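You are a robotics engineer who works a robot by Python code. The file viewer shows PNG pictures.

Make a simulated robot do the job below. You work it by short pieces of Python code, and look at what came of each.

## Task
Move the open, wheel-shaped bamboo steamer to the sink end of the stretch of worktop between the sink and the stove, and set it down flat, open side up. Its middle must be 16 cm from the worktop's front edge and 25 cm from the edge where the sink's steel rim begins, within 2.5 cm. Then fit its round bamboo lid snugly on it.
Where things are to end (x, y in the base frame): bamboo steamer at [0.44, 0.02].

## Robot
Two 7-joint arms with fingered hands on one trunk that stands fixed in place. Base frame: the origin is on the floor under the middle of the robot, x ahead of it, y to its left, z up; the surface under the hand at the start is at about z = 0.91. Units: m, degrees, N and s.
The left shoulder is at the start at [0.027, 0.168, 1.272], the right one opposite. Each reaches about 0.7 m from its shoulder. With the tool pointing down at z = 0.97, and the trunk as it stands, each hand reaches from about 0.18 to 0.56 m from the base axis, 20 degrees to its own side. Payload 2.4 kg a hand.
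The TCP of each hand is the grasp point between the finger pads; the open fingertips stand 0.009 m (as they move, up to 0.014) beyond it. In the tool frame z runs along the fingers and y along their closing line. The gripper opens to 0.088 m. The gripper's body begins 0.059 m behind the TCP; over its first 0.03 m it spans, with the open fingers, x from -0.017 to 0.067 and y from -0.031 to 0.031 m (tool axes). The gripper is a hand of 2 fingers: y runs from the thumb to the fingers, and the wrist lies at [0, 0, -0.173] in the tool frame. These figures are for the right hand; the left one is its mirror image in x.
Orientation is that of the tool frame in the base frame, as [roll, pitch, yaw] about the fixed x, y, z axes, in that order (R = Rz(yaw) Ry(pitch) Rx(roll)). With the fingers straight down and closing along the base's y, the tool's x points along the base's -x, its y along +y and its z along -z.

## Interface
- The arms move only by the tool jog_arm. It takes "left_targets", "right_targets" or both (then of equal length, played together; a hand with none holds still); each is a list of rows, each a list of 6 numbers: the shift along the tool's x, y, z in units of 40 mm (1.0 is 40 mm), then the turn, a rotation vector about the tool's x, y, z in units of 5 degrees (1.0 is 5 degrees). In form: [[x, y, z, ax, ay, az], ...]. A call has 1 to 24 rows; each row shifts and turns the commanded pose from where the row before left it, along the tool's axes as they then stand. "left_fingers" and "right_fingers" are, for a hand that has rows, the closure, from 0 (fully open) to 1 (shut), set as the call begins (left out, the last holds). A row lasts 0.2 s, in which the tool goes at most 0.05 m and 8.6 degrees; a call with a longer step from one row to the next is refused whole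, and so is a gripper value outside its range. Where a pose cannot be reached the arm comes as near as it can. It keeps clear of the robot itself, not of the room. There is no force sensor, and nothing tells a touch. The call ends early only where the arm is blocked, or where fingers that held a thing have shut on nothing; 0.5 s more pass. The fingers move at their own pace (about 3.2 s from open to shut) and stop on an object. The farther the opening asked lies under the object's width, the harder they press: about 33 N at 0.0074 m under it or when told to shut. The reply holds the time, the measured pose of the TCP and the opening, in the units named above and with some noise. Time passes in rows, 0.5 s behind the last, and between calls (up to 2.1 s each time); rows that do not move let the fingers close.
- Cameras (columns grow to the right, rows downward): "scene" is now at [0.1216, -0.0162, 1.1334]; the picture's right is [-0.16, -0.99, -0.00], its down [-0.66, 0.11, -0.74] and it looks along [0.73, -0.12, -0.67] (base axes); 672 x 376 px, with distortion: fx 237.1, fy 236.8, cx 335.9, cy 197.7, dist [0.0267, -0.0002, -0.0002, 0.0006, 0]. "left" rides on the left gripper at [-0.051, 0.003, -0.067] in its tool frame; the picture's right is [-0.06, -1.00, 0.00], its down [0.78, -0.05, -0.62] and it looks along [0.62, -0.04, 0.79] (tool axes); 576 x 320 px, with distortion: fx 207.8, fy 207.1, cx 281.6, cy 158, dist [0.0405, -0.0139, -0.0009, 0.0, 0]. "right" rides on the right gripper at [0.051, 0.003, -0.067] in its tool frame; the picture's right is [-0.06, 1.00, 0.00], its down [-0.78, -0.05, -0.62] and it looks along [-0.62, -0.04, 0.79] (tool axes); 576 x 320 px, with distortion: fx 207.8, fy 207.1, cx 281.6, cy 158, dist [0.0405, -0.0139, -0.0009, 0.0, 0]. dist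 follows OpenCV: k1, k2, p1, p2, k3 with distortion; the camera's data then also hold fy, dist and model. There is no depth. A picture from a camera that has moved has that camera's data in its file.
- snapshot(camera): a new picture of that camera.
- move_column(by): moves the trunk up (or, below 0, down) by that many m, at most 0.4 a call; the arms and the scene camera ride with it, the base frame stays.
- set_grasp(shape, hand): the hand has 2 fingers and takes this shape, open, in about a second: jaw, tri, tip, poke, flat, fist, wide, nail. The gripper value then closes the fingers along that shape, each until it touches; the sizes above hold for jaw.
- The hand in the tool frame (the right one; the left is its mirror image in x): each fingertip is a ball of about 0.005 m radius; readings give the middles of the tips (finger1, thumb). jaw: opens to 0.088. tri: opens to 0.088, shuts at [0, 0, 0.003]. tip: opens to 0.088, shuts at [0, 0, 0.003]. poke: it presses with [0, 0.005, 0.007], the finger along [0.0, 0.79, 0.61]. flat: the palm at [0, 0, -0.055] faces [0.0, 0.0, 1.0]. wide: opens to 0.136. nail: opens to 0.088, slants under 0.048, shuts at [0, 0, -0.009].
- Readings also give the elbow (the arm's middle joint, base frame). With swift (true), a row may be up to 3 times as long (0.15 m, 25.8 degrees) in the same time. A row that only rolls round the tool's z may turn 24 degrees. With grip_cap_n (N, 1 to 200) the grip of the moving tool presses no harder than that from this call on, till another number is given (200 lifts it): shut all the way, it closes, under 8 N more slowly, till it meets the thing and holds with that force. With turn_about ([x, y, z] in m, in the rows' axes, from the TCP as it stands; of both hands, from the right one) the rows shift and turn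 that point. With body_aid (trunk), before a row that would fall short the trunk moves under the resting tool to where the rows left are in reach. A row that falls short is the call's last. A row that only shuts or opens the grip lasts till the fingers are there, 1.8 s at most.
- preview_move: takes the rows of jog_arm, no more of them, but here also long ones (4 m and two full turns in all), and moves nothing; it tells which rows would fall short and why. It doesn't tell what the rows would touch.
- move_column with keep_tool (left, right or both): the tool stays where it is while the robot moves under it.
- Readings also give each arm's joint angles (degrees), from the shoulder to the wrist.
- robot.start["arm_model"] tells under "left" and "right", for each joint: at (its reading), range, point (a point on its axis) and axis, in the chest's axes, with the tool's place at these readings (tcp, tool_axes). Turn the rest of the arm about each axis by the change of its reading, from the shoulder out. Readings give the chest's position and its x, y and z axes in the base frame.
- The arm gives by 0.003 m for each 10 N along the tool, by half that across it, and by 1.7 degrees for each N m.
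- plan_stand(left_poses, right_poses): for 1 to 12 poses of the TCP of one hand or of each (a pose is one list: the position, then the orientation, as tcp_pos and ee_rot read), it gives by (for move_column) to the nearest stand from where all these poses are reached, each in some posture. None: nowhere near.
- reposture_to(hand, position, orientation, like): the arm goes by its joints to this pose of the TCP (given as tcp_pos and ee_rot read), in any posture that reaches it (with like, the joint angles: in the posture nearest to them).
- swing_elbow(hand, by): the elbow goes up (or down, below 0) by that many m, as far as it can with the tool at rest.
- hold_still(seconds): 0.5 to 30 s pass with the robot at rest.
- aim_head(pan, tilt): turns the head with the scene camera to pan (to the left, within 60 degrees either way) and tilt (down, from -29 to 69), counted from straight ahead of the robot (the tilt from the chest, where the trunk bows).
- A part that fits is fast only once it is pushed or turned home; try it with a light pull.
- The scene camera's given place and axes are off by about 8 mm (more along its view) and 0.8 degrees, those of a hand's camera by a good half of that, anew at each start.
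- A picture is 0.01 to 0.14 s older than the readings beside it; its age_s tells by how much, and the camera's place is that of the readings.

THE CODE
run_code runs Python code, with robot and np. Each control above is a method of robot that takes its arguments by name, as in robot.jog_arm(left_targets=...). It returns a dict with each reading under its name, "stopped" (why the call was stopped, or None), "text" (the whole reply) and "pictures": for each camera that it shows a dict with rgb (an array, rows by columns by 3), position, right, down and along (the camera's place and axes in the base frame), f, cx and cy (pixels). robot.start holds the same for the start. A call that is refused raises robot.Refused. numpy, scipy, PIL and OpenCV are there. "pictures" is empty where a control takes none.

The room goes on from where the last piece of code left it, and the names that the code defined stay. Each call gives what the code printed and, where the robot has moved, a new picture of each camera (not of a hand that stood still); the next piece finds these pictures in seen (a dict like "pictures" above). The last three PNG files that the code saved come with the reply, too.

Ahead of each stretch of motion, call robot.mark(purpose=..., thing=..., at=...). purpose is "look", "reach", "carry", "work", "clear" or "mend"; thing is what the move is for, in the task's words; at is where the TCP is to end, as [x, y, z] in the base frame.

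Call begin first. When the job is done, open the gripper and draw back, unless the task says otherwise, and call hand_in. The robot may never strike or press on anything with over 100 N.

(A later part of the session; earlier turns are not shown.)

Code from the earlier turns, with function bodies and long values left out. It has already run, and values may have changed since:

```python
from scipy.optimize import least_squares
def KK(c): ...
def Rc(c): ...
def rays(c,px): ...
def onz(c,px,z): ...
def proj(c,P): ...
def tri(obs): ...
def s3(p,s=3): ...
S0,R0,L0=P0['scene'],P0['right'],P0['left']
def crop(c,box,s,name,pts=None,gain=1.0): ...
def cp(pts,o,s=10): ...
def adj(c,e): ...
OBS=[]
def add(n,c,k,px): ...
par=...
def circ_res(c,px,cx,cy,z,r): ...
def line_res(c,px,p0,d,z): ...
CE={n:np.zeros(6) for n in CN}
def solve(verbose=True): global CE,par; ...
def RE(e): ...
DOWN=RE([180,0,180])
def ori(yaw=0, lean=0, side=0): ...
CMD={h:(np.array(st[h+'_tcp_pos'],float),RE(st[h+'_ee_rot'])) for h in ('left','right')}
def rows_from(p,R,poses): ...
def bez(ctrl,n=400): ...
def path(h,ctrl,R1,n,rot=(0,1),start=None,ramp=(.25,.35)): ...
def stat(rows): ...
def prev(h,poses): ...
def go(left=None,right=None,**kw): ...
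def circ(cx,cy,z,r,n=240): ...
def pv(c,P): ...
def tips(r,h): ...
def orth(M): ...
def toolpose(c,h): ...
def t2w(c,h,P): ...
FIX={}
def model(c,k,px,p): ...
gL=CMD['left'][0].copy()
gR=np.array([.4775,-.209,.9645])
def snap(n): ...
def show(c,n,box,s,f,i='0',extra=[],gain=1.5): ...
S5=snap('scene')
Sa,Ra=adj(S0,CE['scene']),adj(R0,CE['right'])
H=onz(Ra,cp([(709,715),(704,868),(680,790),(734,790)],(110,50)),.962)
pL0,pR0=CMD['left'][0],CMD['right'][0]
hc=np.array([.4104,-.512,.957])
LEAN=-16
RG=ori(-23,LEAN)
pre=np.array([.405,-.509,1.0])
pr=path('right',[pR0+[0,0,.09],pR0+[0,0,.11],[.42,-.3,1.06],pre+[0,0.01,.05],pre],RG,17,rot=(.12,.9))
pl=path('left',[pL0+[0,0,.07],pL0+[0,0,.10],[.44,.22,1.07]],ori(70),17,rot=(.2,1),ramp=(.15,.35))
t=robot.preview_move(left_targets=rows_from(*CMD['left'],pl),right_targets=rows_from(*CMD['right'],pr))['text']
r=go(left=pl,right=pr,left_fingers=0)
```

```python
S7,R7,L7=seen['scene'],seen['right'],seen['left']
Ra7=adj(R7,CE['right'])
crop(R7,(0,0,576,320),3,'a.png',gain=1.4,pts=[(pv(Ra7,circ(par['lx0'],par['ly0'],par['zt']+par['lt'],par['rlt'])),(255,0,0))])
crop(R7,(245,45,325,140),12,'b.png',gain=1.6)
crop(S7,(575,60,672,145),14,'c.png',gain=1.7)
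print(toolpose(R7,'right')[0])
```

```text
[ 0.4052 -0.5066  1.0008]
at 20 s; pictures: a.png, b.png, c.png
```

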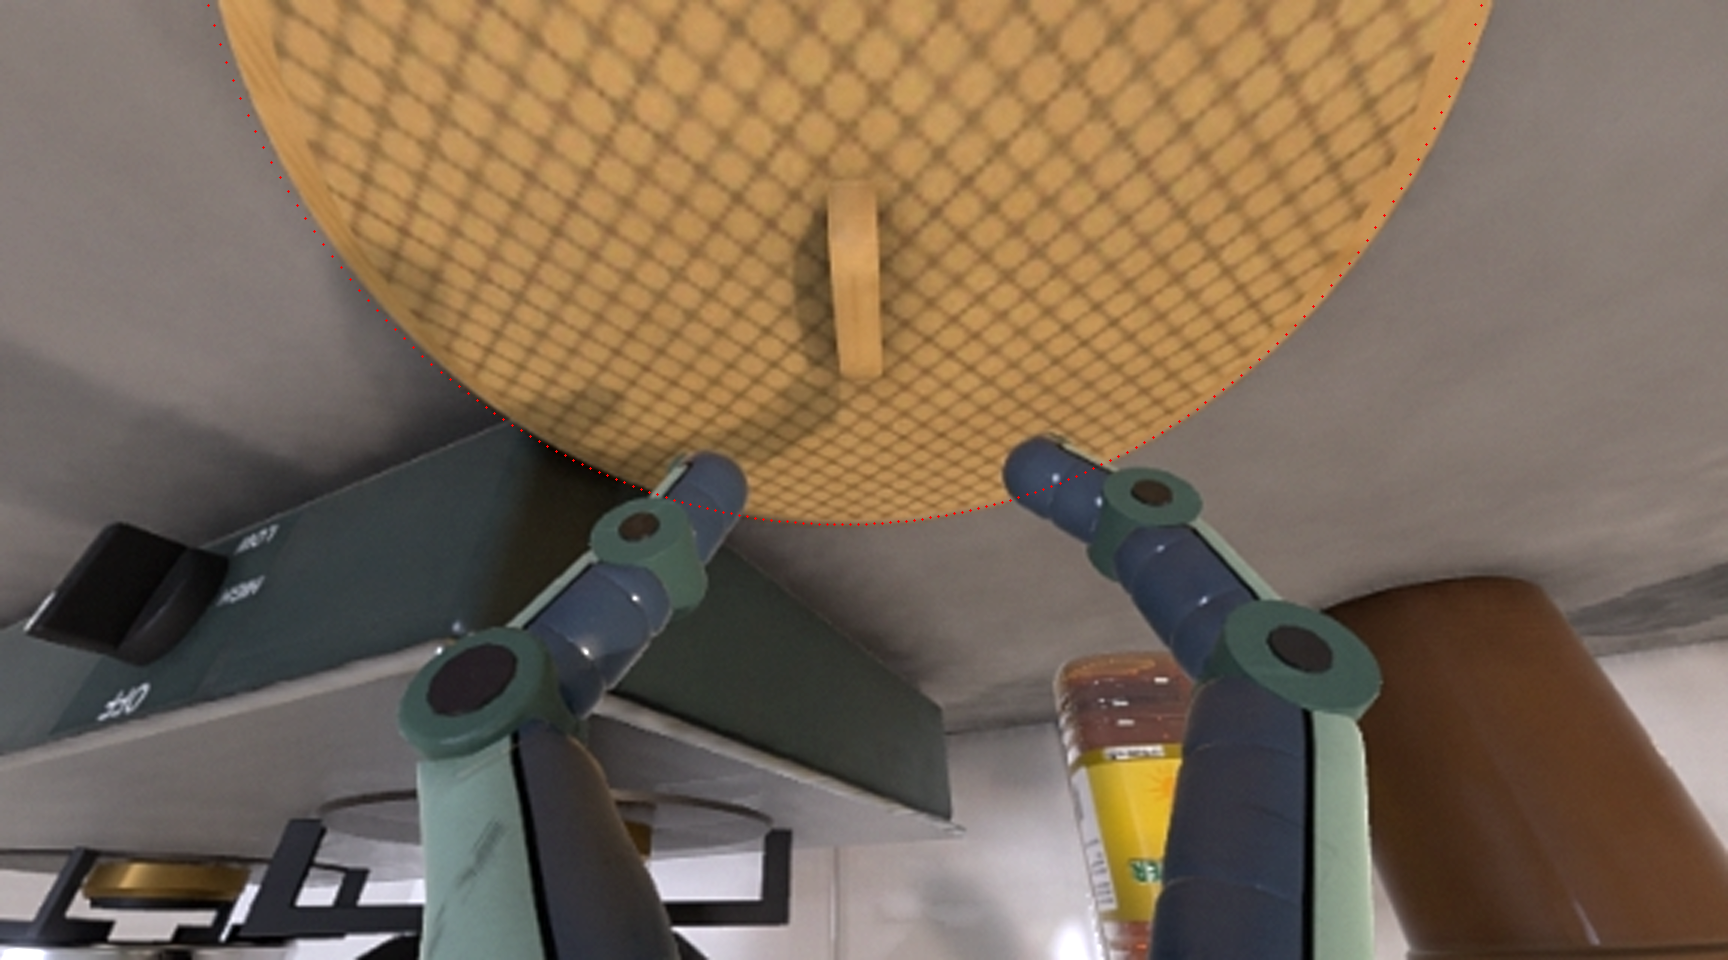

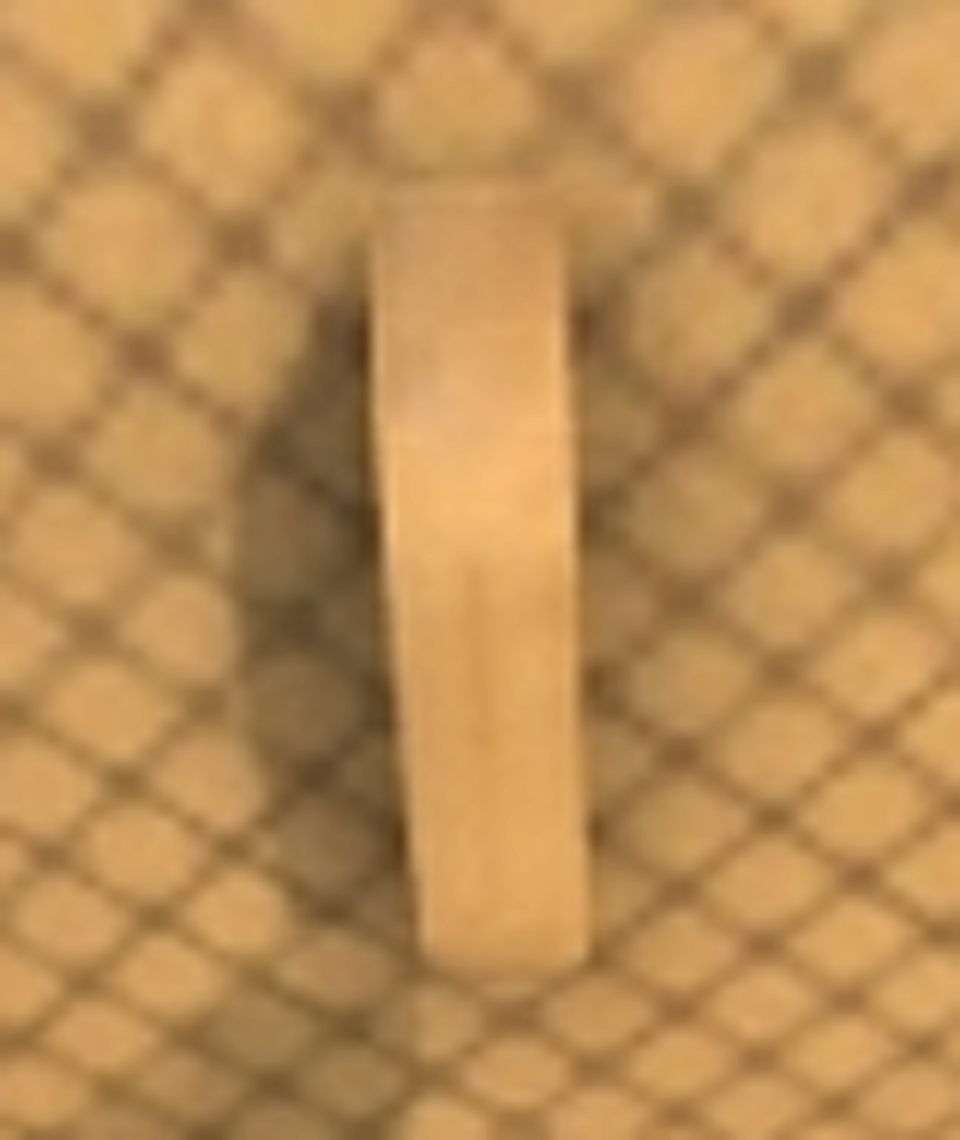

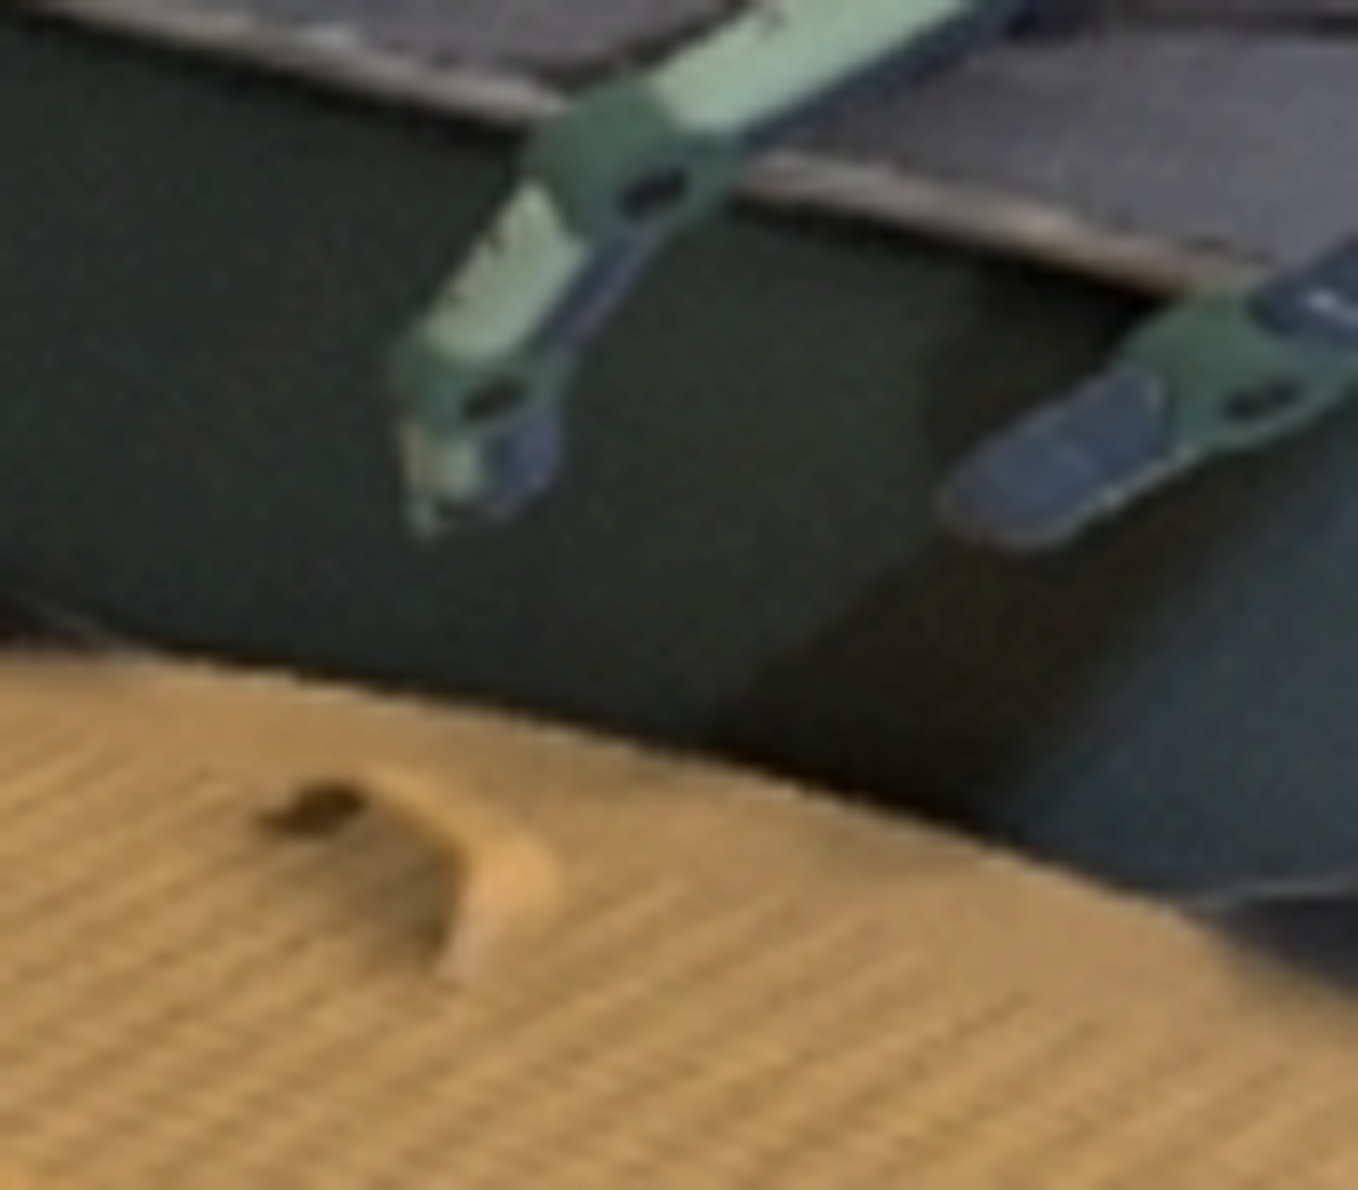

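```python
add('right',R7,'lid_t0',s3([(218,5),(245,95),(290,195),(345,275),(420,355),(510,420),(600,470),(780,520),(850,524),(940,518),(1140,447),(1230,385),(1320,300),(1390,210),(1450,110),(1493,5)]))
FIX['tS7']=(t2w(R7,'right',[[0,.0227,.0035],[0,-.0235,.0035]]),.6); add('scene',S7,'tS7',cp([(490,478),(1020,495)],(575,60),14))
FIX['tR7']=(t2w(R7,'right',[[0,.0227,.0035],[0,-.0235,.0035]]),.3); add('right',R7,'tR7',s3([(1038,472),(712,488)]))
solve()
Sa,Ra,Ra7,Sa7=adj(S0,CE['scene']),adj(R0,CE['right']),adj(R7,CE['right']),adj(S7,CE['scene'])
print('near foot',tri([(Sa7,cp((468,975),(575,60),14)),(Ra,cp((730,655),(110,50))),(Ra7,cp((467,190),(245,45),12))]))
print('near top',tri([(Sa7,cp((515,860),(575,60),14)),(Ra,cp((708,720),(110,50))),(Ra7,cp((478,450),(245,45),12))]))
print('far top',tri([(Sa7,cp((385,765),(575,60),14)),(Ra,cp((703,868),(110,50))),(Ra7,cp((505,965),(245,45),12))]))
# average several scene frames for less grain
def avg(n,k=8):
    cs=[snap(n) for _ in range(k)]; c=dict(cs[0]); a=np.mean([x['rgb'].astype(float) for x in cs],0); print('frame diff',np.abs(a-cs[0]['rgb']).mean()); c['rgb']=a.round().astype(np.uint8); return c
S7a=avg('scene',4)
crop(S7a,(586,108,622,136),36,'a.png',gain=1.8)
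show(S7,'scene',(190,90,355,215),10,'b.png',i='1',extra=[circ(par['sx1'],par['sy1'],par['zt'],par['rb'])])
show(L7,'left',(240,130,400,275),9,'c.png',i='1',extra=[circ(par['sx1'],par['sy1'],par['zt'],par['rb'])])
```

```text
zt=0.9093(0.5) ex=0.2792(0.5) ea=0.0049(1.2) sy=0.2732(1.0) wx=0.9037(2.7) sx0=0.4761(0.2) sy0=-0.1156(0.2) h=0.0718(0.4) ro=0.0997(0.1) ri=0.0918(0.1) rb=0.0985(0.3) lx0=0.4110(0.4) ly0=-0.5115(0.3) lt=0.0315(0.4) lb=0.0095(0.6) rlt=0.0997(0.2) rlb=0.0999(0.4) sx1=8.3522(0.0) sy1=-0.2659(0.0)
scene [  2.4209   6.086  -16.2485] [-0.4191 -0.0887  0.5243]
left [ 0.5182 -0.7556 -6.5949] [ 0.4761  0.1182 -0.595 ]
right [-3.4663 -4.6182  0.3218] [-0.4884 -0.1254 -0.3055]
[('scene', 'rim_o0', 0.32), ('scene', 'rim_i0', 0.39), ('scene', 'bot0', 0.36), ('right', 'rim_o0', 0.47), ('right', 'rim_i0', 0.36), ('right', 'bot0', 0.81), ('left', 'rim_o0', 0.6), ('left', 'rim_i0', 0.47), ('right', 'lid_t0', 0.77), ('scene', 'lid_t0', 0.59), ('left', 'lid_t0', 0.46), ('scene', 'lid_b0', 0.19), ('left', 'lid_b0', 0.45), ('right', 'lid_b0', 0.91), ('scene', 'edge', 0.44), ('left', 'edge', 0.17), ('right', 'edge', 0.45), ('scene', 'sink', 0.36), ('left', 'sink', 0.43), ('right', 'sink', 1.27), ('scene', 'wall', 0.22), ('right', 'wall', 0.14), ('left', 'rim_i0', 0.8), ('left', 'rim_o0', 0.91), ('left', 'edge', 0.37), ('left', 'tL1', 0.4), ('left', 'tL0', 0.26), ('right', 'tR0', 0.28), ('scene', 'tS1', 0.38), ('right', 'rim_i0', 0.49), ('right', 'rim_o0', 1.08), ('right', 'tR2', 0.56), ('scene', 'tS2', 0.07), ('right', 'lid_t0', 0.87), ('scene', 'tS7', 0.41), ('right', 'tR7', 0.33)]
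near foot (array([ 0.3902, -0.5018,  0.9499]), [array([1.3, 0.6]), array([0.6, 1.2]), array([ 0.2, -1. ])])
near top (array([ 0.3952, -0.5034,  0.9609]), [array([1.3, 0.8]), array([0.4, 0.8]), array([1.2, 0.7])])
far top (array([ 0.4218, -0.5149,  0.9606]), [array([0.2, 0.2]), array([0., 0.]), array([0.4, 0.6])])
frame diff 0.5239754174054374
at 20 s; pictures: a.png, b.png, c.png
```

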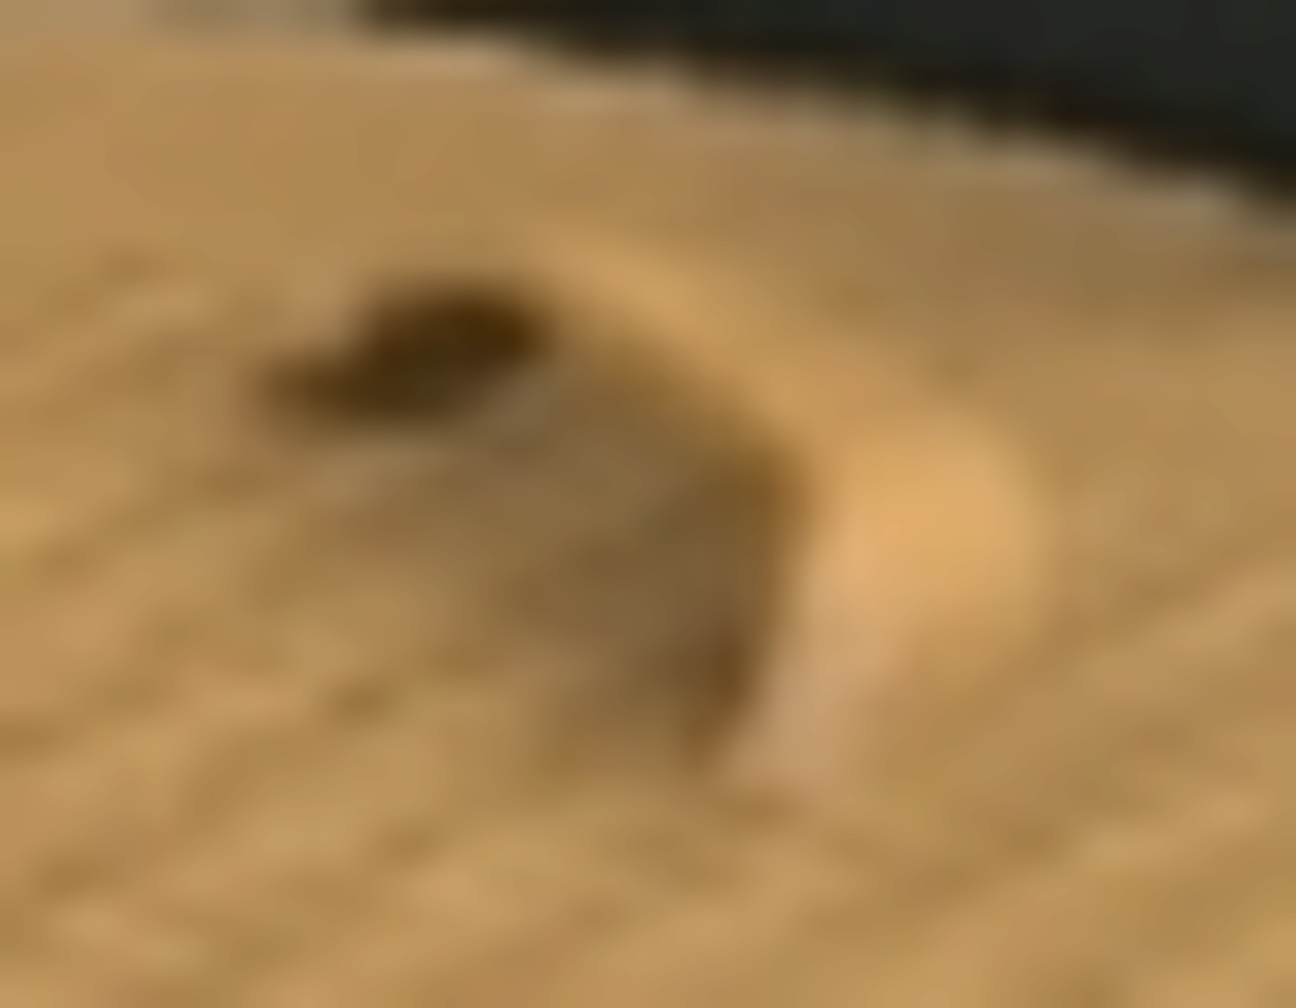

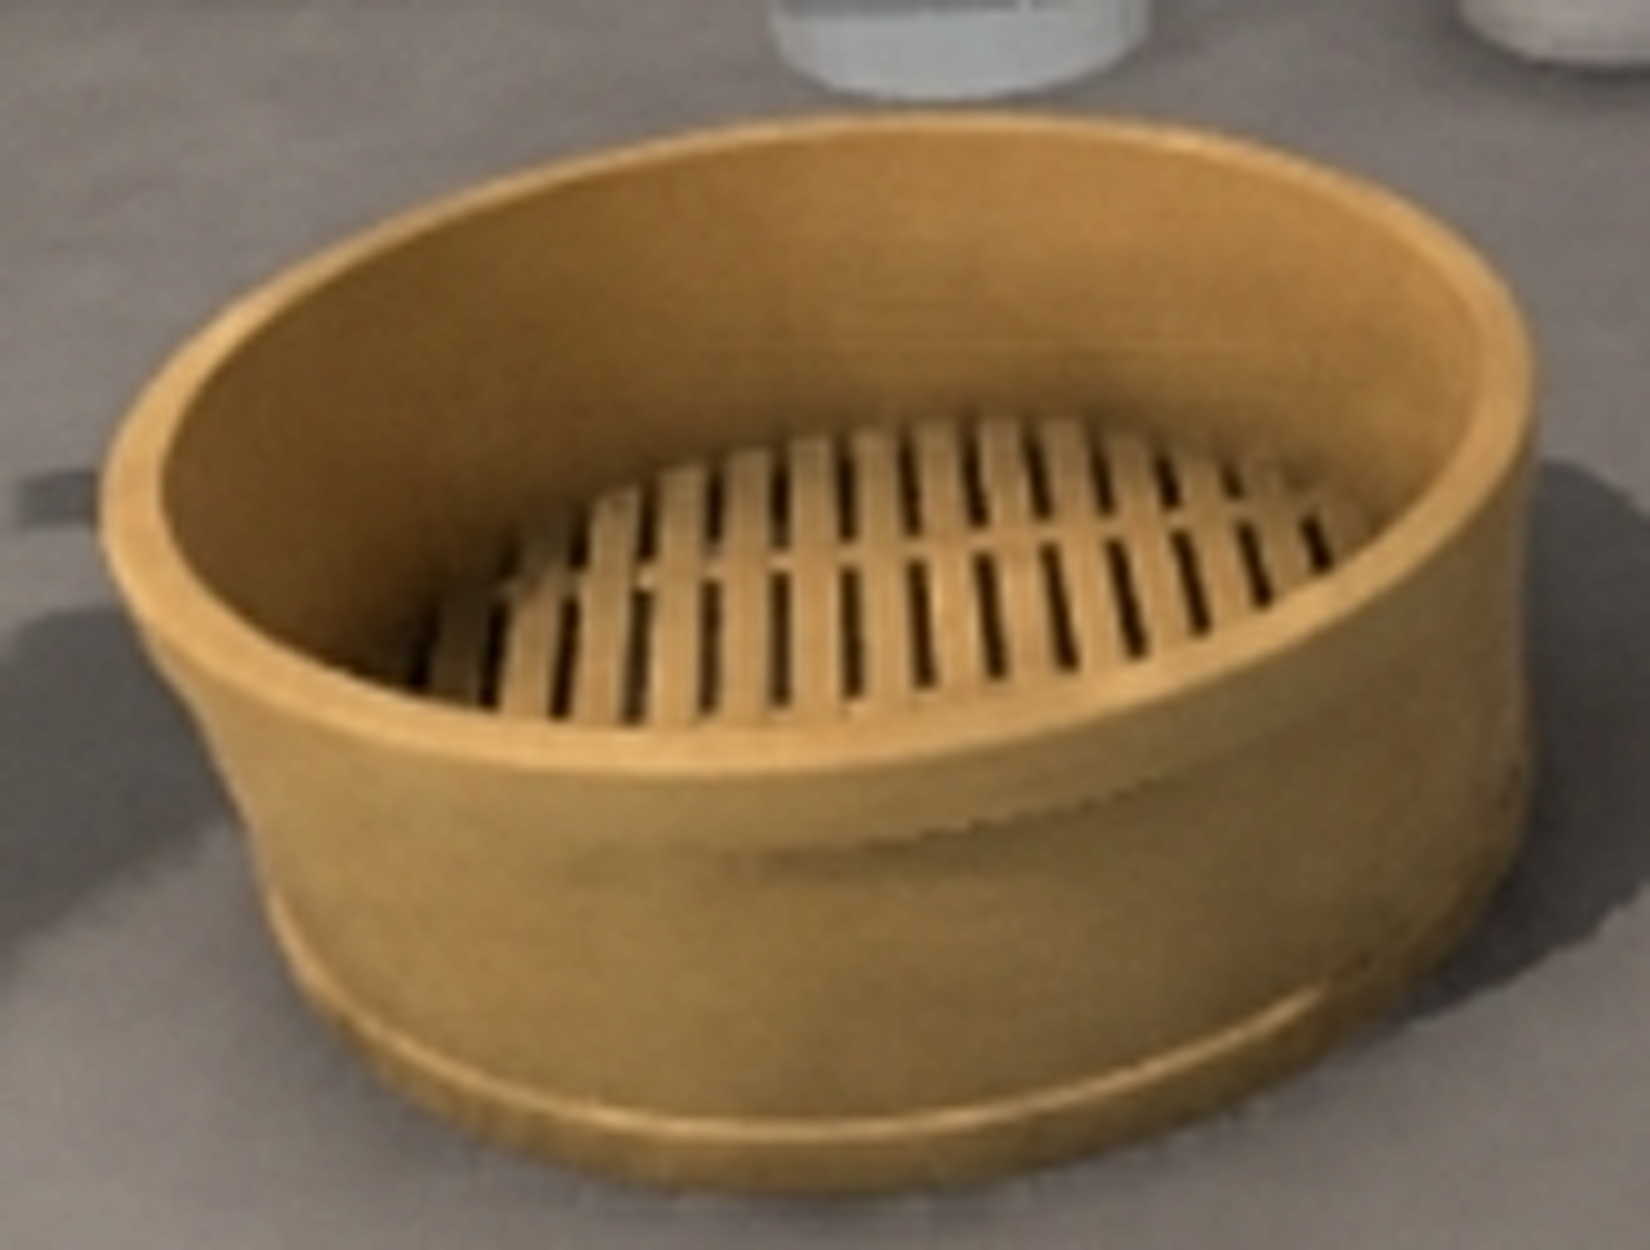

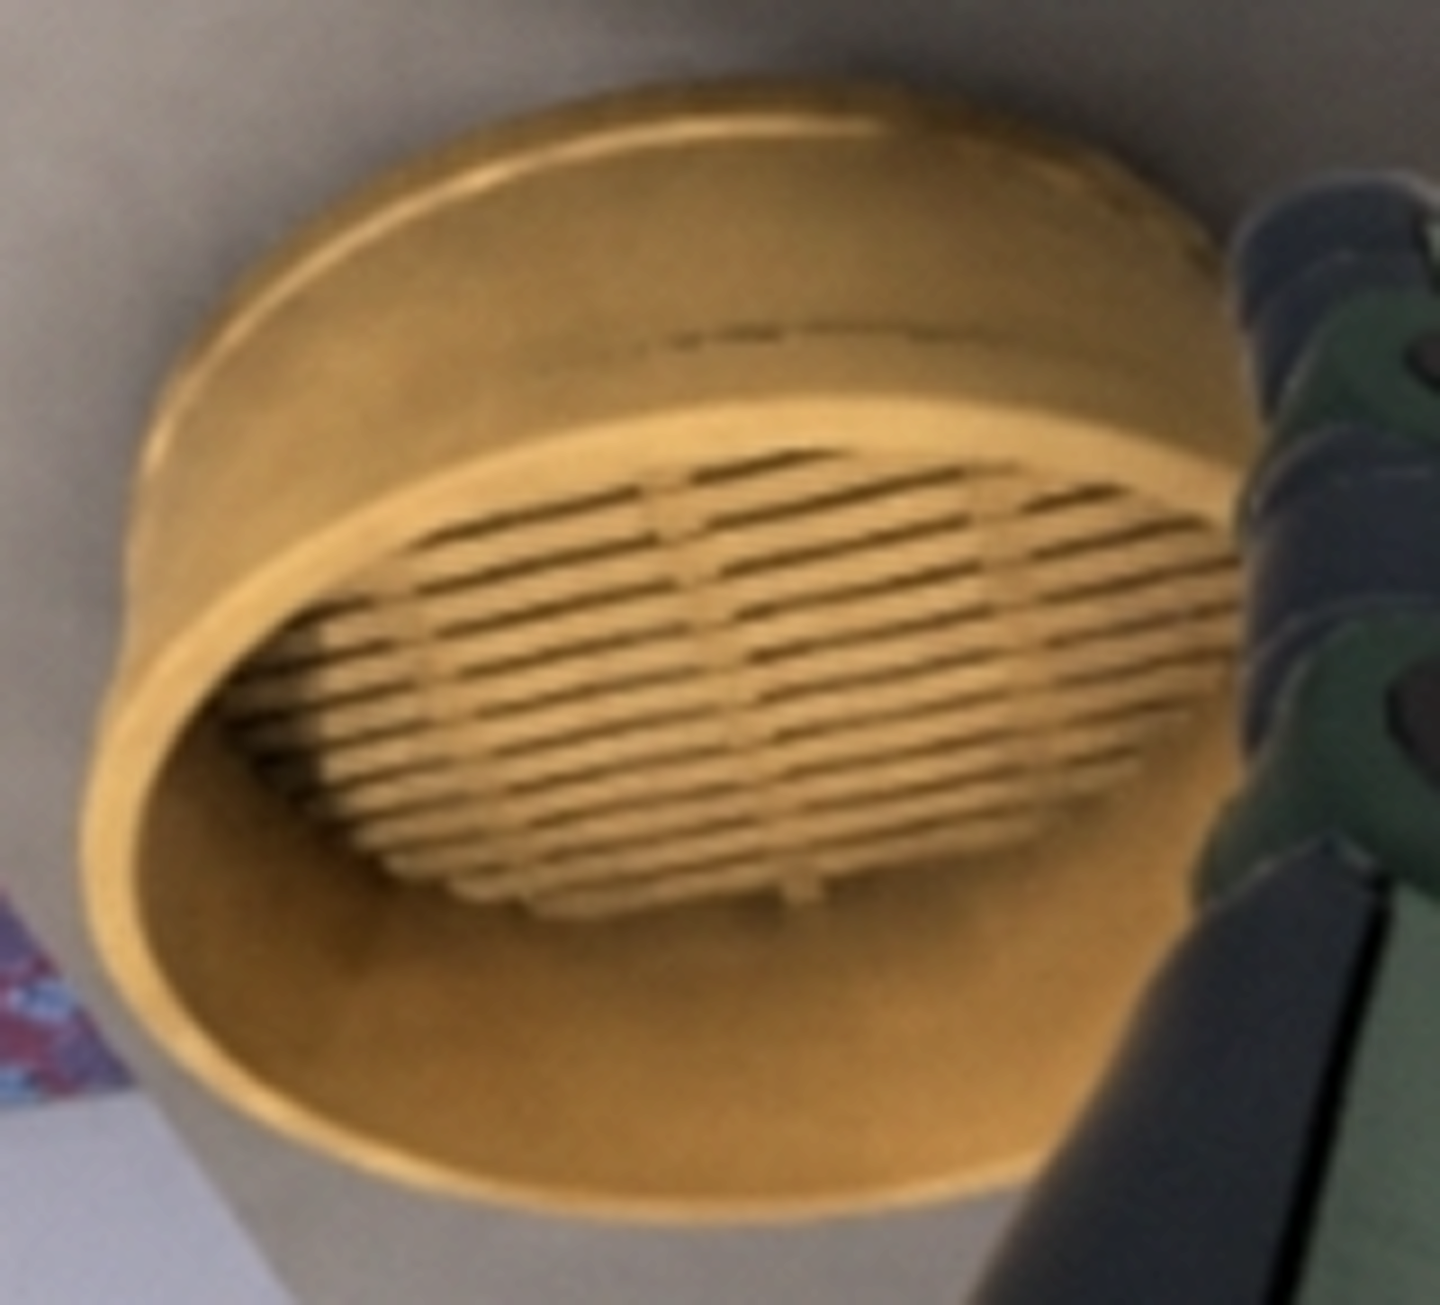

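```python
par['sx1'],par['sy1']=.44,.021
add('scene',S7,'rim_o1',cp([(100,510),(130,420),(220,325),(350,240),(500,178),(700,130),(900,112),(1100,115),(1280,152),(1420,215),(1505,295),(1533,380),(1505,480),(1400,585),(1250,670),(1050,738),(850,770),(700,777),(500,765),(330,728),(200,665),(125,590)],(190,90)))
add('scene',S7,'rim_i1',cp([(160,490),(190,410),(280,318),(400,245),(550,185),(750,142),(950,130),(1150,143),(1320,195),(1430,265),(1483,360),(1455,460),(1360,555),(1200,640),(1000,700),(800,724),(620,727),(450,703),(300,655),(200,580)],(190,90)))
add('left',L7,'rim_o1',cp([(80,850),(110,710),(200,612),(350,515),(520,440),(700,403),(850,395),(1030,410),(1200,462),(110,985),(200,1085),(350,1168),(520,1212),(700,1224),(880,1215),(1000,1195)],(240,130),9))
add('left',L7,'rim_i1',cp([(135,870),(165,765),(250,660),(400,555),(160,975),(250,1075),(400,1155),(560,1190),(720,1198),(880,1187),(1020,1158)],(240,130),9))
solve()
Ra7,Sa7=adj(R7,CE['right']),adj(S7,CE['scene'])
px=[o[3] for o in OBS if o[1] is R7 and o[2]=='lid_t0'][0]
s=least_squares(lambda x:circ_res(Ra7,px,x[0],x[1],x[2],par['rlt']),[.41,-.511,.941],x_scale=.01); print('R7 only',s.x,np.std(s.fun))
print('top',onz(Ra7,cp([(478,450),(505,965),(390,600),(580,600)],(245,45),12),.961)); print('foot',onz(Ra7,cp([(467,190)],(245,45),12),.9495))
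print('scene feet',onz(Sa7,cp([(350,410),(785,785)],(586,108),36),.9495))
print('scene top',onz(Sa7,cp([(560,240),(930,490)],(586,108),36),.961))
```

```text
zt=0.9093(0.4) ex=0.2799(0.4) ea=0.0035(1.0) sy=0.2731(1.0) wx=0.9038(2.7) sx0=0.4763(0.2) sy0=-0.1156(0.2) h=0.0718(0.3) ro=0.0996(0.1) ri=0.0917(0.1) rb=0.0983(0.3) lx0=0.4111(0.4) ly0=-0.5115(0.3) lt=0.0315(0.4) lb=0.0096(0.6) rlt=0.0997(0.2) rlb=0.0999(0.4) sx1=0.4403(0.3) sy1=0.0205(0.3)
scene [  2.0721   5.3329 -15.7454] [-0.4662 -0.0331  0.5754]
left [ 0.7172 -0.8177 -6.8143] [ 0.5637  0.0601 -0.5337]
right [-3.3848 -4.4726  0.4186] [-0.4836 -0.1463 -0.2662]
[('scene', 'rim_o0', 0.29), ('scene', 'rim_i0', 0.45), ('scene', 'bot0', 0.38), ('right', 'rim_o0', 0.45), ('right', 'rim_i0', 0.34), ('right', 'bot0', 0.79), ('left', 'rim_o0', 0.53), ('left', 'rim_i0', 0.53), ('right', 'lid_t0', 0.77), ('scene', 'lid_t0', 0.57), ('left', 'lid_t0', 0.43), ('scene', 'lid_b0', 0.2), ('left', 'lid_b0', 0.43), ('right', 'lid_b0', 0.93), ('scene', 'edge', 0.45), ('left', 'edge', 0.14), ('right', 'edge', 0.57), ('scene', 'sink', 0.32), ('left', 'sink', 0.4), ('right', 'sink', 1.28), ('scene', 'wall', 0.25), ('right', 'wall', 0.16), ('left', 'rim_i0', 0.83), ('left', 'rim_o0', 0.9), ('left', 'edge', 0.4), ('left', 'tL1', 0.47), ('left', 'tL0', 0.26), ('right', 'tR0', 0.31), ('scene', 'tS1', 0.25), ('right', 'rim_i0', 0.52), ('right', 'rim_o0', 1.09), ('right', 'tR2', 0.61), ('scene', 'tS2', 0.07), ('right', 'lid_t0', 0.87), ('scene', 'tS7', 0.4), ('right', 'tR7', 0.39), ('scene', 'rim_o1', 0.39), ('scene', 'rim_i1', 0.32), ('left', 'rim_o1', 0.58), ('left', 'rim_i1', 0.6)]
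R7 only [ 0.4112 -0.5115  0.9409] 0.8637530812655296
top [[ 0.3948 -0.5037  0.961 ]
 [ 0.421  -0.5148  0.961 ]
 [ 0.3995 -0.51    0.961 ]
 [ 0.4031 -0.5029  0.961 ]]
foot [[ 0.391  -0.5022  0.9495]]
scene feet [[ 0.4285 -0.5188  0.9495]
 [ 0.3928 -0.5016  0.9495]]
scene top [[ 0.422  -0.5127  0.961 ]
 [ 0.3972 -0.5033  0.961 ]]
at 20 s; pictures: none, as the robot has not moved
```

```python
CMD['right']=(toolpose(R7,'right')[0],RG)
g=np.array([.4098,-.5104,.9588])
pr=path('right',[g+[0,0,.02],g],RG,5,ramp=(.2,.6))
prev('right',pr)
robot.mark(purpose='reach',thing='bamboo lid',at=g.tolist())
r=go(right=pr,right_fingers=.74)
S8,R8=snap('scene'),snap('right')
print(toolpose(R8,'right')[0])
Ra8=adj(R8,CE['right']); u=np.array([np.cos(np.radians(-23)),np.sin(np.radians(-23)),0]); w=np.array([-u[1],u[0],0]); hc=np.array([.4105,-.5107,0])
crop(R8,(200,100,380,230),8,'a.png',gain=1.5,pts=[(pv(Ra8,[hc+[0,0,.961]+w*t for t in np.linspace(-.004,.004,15)]),(255,0,0)),(pv(Ra8,[hc+[0,0,.9555]+w*t for t in np.linspace(-.02,.02,50)]),(0,255,0))])
crop(S8,(575,80,660,145),16,'b.png',gain=1.7)
```

```text
(5, np.float64(0.0142), np.float64(0.0))
every row is in reach
right fingertips at the last pose, as now bent (base frame): [[0.417, -0.49, 0.957], [0.399, -0.533, 0.957]]
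right cmd [ 0.4098 -0.5104  0.9588] [180.  16. 157.]
clock: 21.4
left_tcp_pos: [0.4387, 0.2203, 1.0687]
left_ee_rot: [-180.0, -0.2, -110.2]
left_finger_gap: 0.0873
left_shape: jaw
left_fingertips: [[0.0004, 0.0492, 0.0029], [-0.0003, -0.0505, 0.0031]]
left_joint angles: [84.2, 49.5, -84.6, 88.2, -94.8, 89.3, 18.3]
left_elbow: [0.2215, 0.3541, 1.2503]
right_tcp_pos: [0.4077, -0.5118, 0.9603]
right_ee_rot: [179.9, 15.9, 157.0]
right_finger_gap: 0.0216
right_shape: jaw
right_fingertips: [[0.0001, 0.0169, 0.0037], [-0.0002, -0.0166, 0.0022]]
right_joint angles: [56.1, 67.9, -69.3, 56.0, -96.6, 56.4, 100.5]
right_elbow: [0.1355, -0.4108, 1.2049]
right joints allow a turn about the tool's z of: [70.0, -270.0]
trunk travel left (down, up): [-0.5, 0.349]
chest position: [0.0117, -0.0009, 1.2707]
chest axes: [[0.9995, 0.0, -0.0331], [0.0, 1.0, 0.0007], [0.0331, -0.0007, 0.9995]]
head pan, tilt: [-9.2, 42.1]
[ 0.4076 -0.51    0.96  ]
at 21 s; pictures: scene, right, a.png, b.png
```

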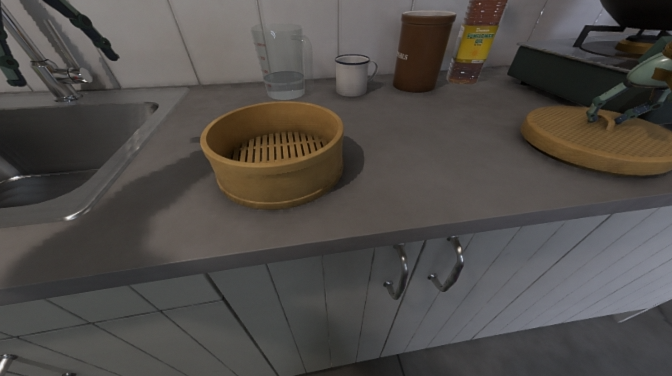

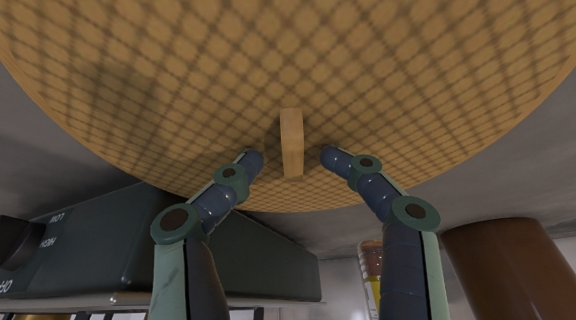

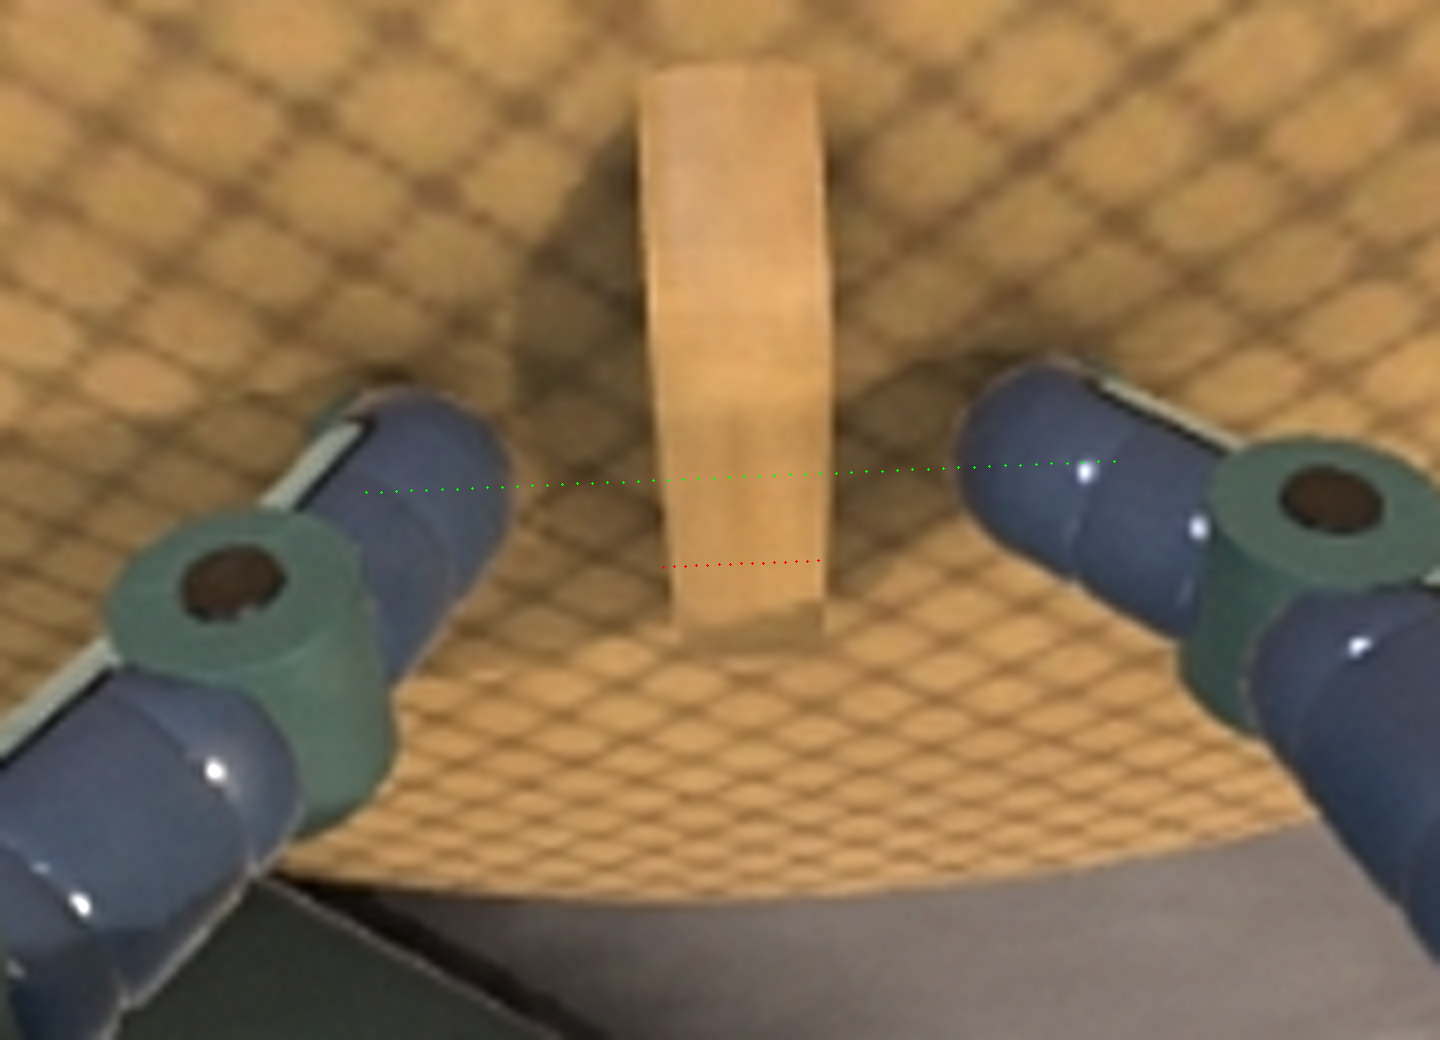

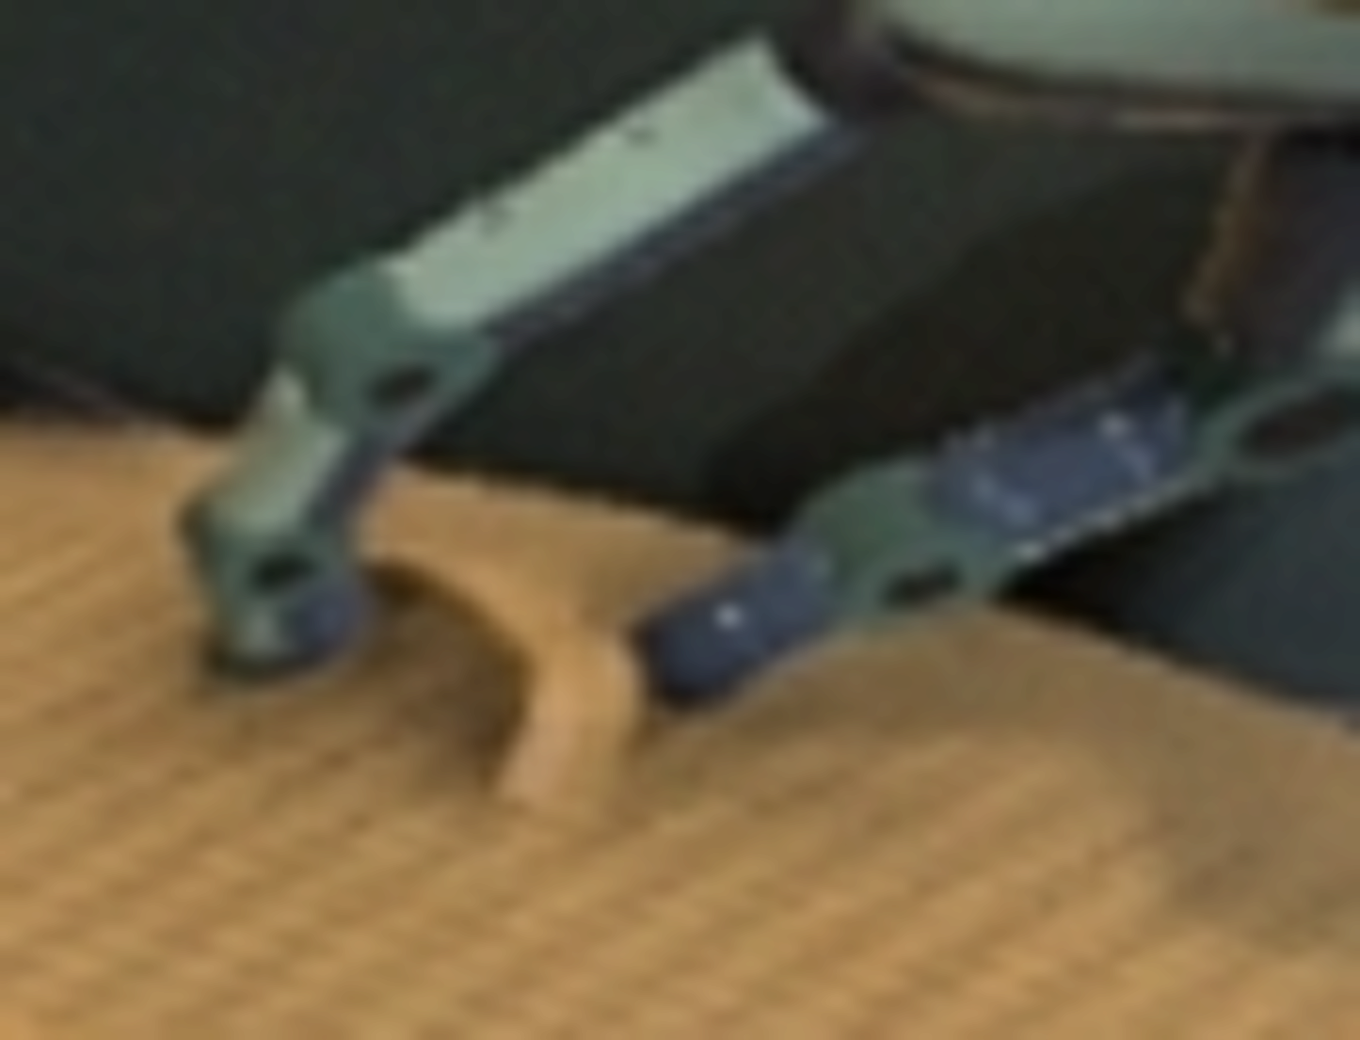

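```python
print('foot',onz(Ra8,cp([(730,65)],(200,100),8),.9495),'far top',onz(Ra8,cp([(750,655)],(200,100),8),.961))
print('foot tri',tri([(Ra8,cp((730,65),(200,100),8)),(Ra7,cp((467,190),(245,45),12))]))
print('far tri',tri([(Ra8,cp((750,655),(200,100),8)),(Ra7,cp((505,975),(245,45),12))]))
from scipy.ndimage import map_coordinates
def woodmap(c):
    a=c['rgb'].astype(float); return (a[...,0]-a[...,2])
def sil(c,pred,w=8,minstep=25):
    # pred: closed predicted outline px ; returns subpixel wood/non-wood transitions along normals
    W=woodmap(c); out=[]; pred=np.array(pred); H_,W_=W.shape
    for i in range(1,len(pred)-1):
        t=pred[i+1]-pred[i-1]
        if np.linalg.norm(t)>60: continue
        n=np.array([t[1],-t[0]])/np.linalg.norm(t); s=np.arange(-w,w+.01,.25); q=pred[i]+np.outer(s,n)
        if q.min()<1 or q[:,0].max()>W_-2 or q[:,1].max()>H_-2: continue
        v=map_coordinates(W,[q[:,1],q[:,0]],order=1)
        if v[:6].mean()<v[-6:].mean(): v=v[::-1]; q=q[::-1]
        if v[:6].mean()-v[-6:].mean()<minstep or v[-6:].mean()>25: continue
        gdt=v[:-8]-v[8:]; k=np.argmax(gdt)+4
        if k<8 or k>len(v)-9: continue
        th=(v[k-8]+v[k+8])/2; seg=v[k-8:k+9]; j=np.where((seg[:-1]>=th)&(seg[1:]<th))[0]
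        if len(j)!=1: continue
        j=j[0]; f=(seg[j]-th)/(seg[j]-seg[j+1]); out.append(q[k-8+j]*(1-f)+q[k-7+j]*f)
    return np.array(out)
px8=sil(R8,pv(Ra8,circ(par['lx0'],par['ly0'],.9408,par['rlt'])),w=10)
s=least_squares(lambda x:circ_res(Ra8,px8,x[0],x[1],x[2],par['rlt']),[.41,-.511,.941],x_scale=.01,loss='cauchy',f_scale=.7); print('R8 only',len(px8),s.x,np.median(np.abs(s.fun)))
print('tips',t2w(R8,'right',[[0,0,.003]]))
```

```text
foot [[ 0.3892 -0.5013  0.9495]] far top [[ 0.4197 -0.5142  0.961 ]]
foot tri (array([ 0.3942, -0.5034,  0.9433]), [array([-0.4,  0.1]), array([ 0.3, -0.1])])
far tri (array([ 0.4242, -0.5161,  0.9583]), [array([-0.2,  0. ]), array([ 0.1, -0. ])])
R8 only 118 [ 0.4104 -0.5107  0.9412] 0.11840605066968012
tips [[ 0.4084 -0.5103  0.9571]]
at 21 s; pictures: none, as the robot has not moved
```

```python
CMD['right']=(toolpose(R8,'right')[0],RG)
g=CMD['right'][0]+[.0013,-.0004,-.0018]
r=go(right=[(g,RG)]*4,right_fingers=1,grip_cap_n=18)
S9,R9=snap('scene'),snap('right')
print(toolpose(R9,'right')[0])
crop(R9,(200,100,380,230),8,'a.png',gain=1.5)
crop(S9,(512,80,672,190),10,'b.png',gain=1.7)
```

```text
right cmd [ 0.4089 -0.5104  0.9582] [180.  16. 157.]
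clock: 22.7
left_tcp_pos: [0.4388, 0.2204, 1.0685]
left_ee_rot: [-180.0, -0.2, -110.2]
left_finger_gap: 0.0873
left_shape: jaw
left_fingertips: [[0.0004, 0.0492, 0.0029], [-0.0003, -0.0505, 0.0031]]
left_joint angles: [84.2, 49.3, -84.6, 88.0, -94.8, 89.3, 18.2]
left_elbow: [0.2262, 0.354, 1.2481]
right_tcp_pos: [0.4076, -0.5112, 0.9599]
right_ee_rot: [-179.8, 16.1, 157.1]
right_finger_gap: 0.0014
right_shape: jaw
right_fingertips: [[-0.0005, 0.0068, 0.0025], [-0.0004, -0.0051, 0.0028]]
right_joint angles: [56.3, 67.2, -69.2, 54.7, -96.6, 56.4, 99.8]
right_elbow: [0.1363, -0.4071, 1.2027]
right joints allow a turn about the tool's z of: [70.0, -270.0]
trunk travel left (down, up): [-0.5, 0.349]
chest position: [0.0112, -0.0008, 1.2707]
chest axes: [[0.9995, 0.0, -0.0328], [0.0001, 1.0, 0.0006], [0.0328, -0.0006, 0.9995]]
head pan, tilt: [-9.2, 42.1]
[ 0.4088 -0.5116  0.9601]
at 23 s; pictures: scene, right, a.png, b.png
```

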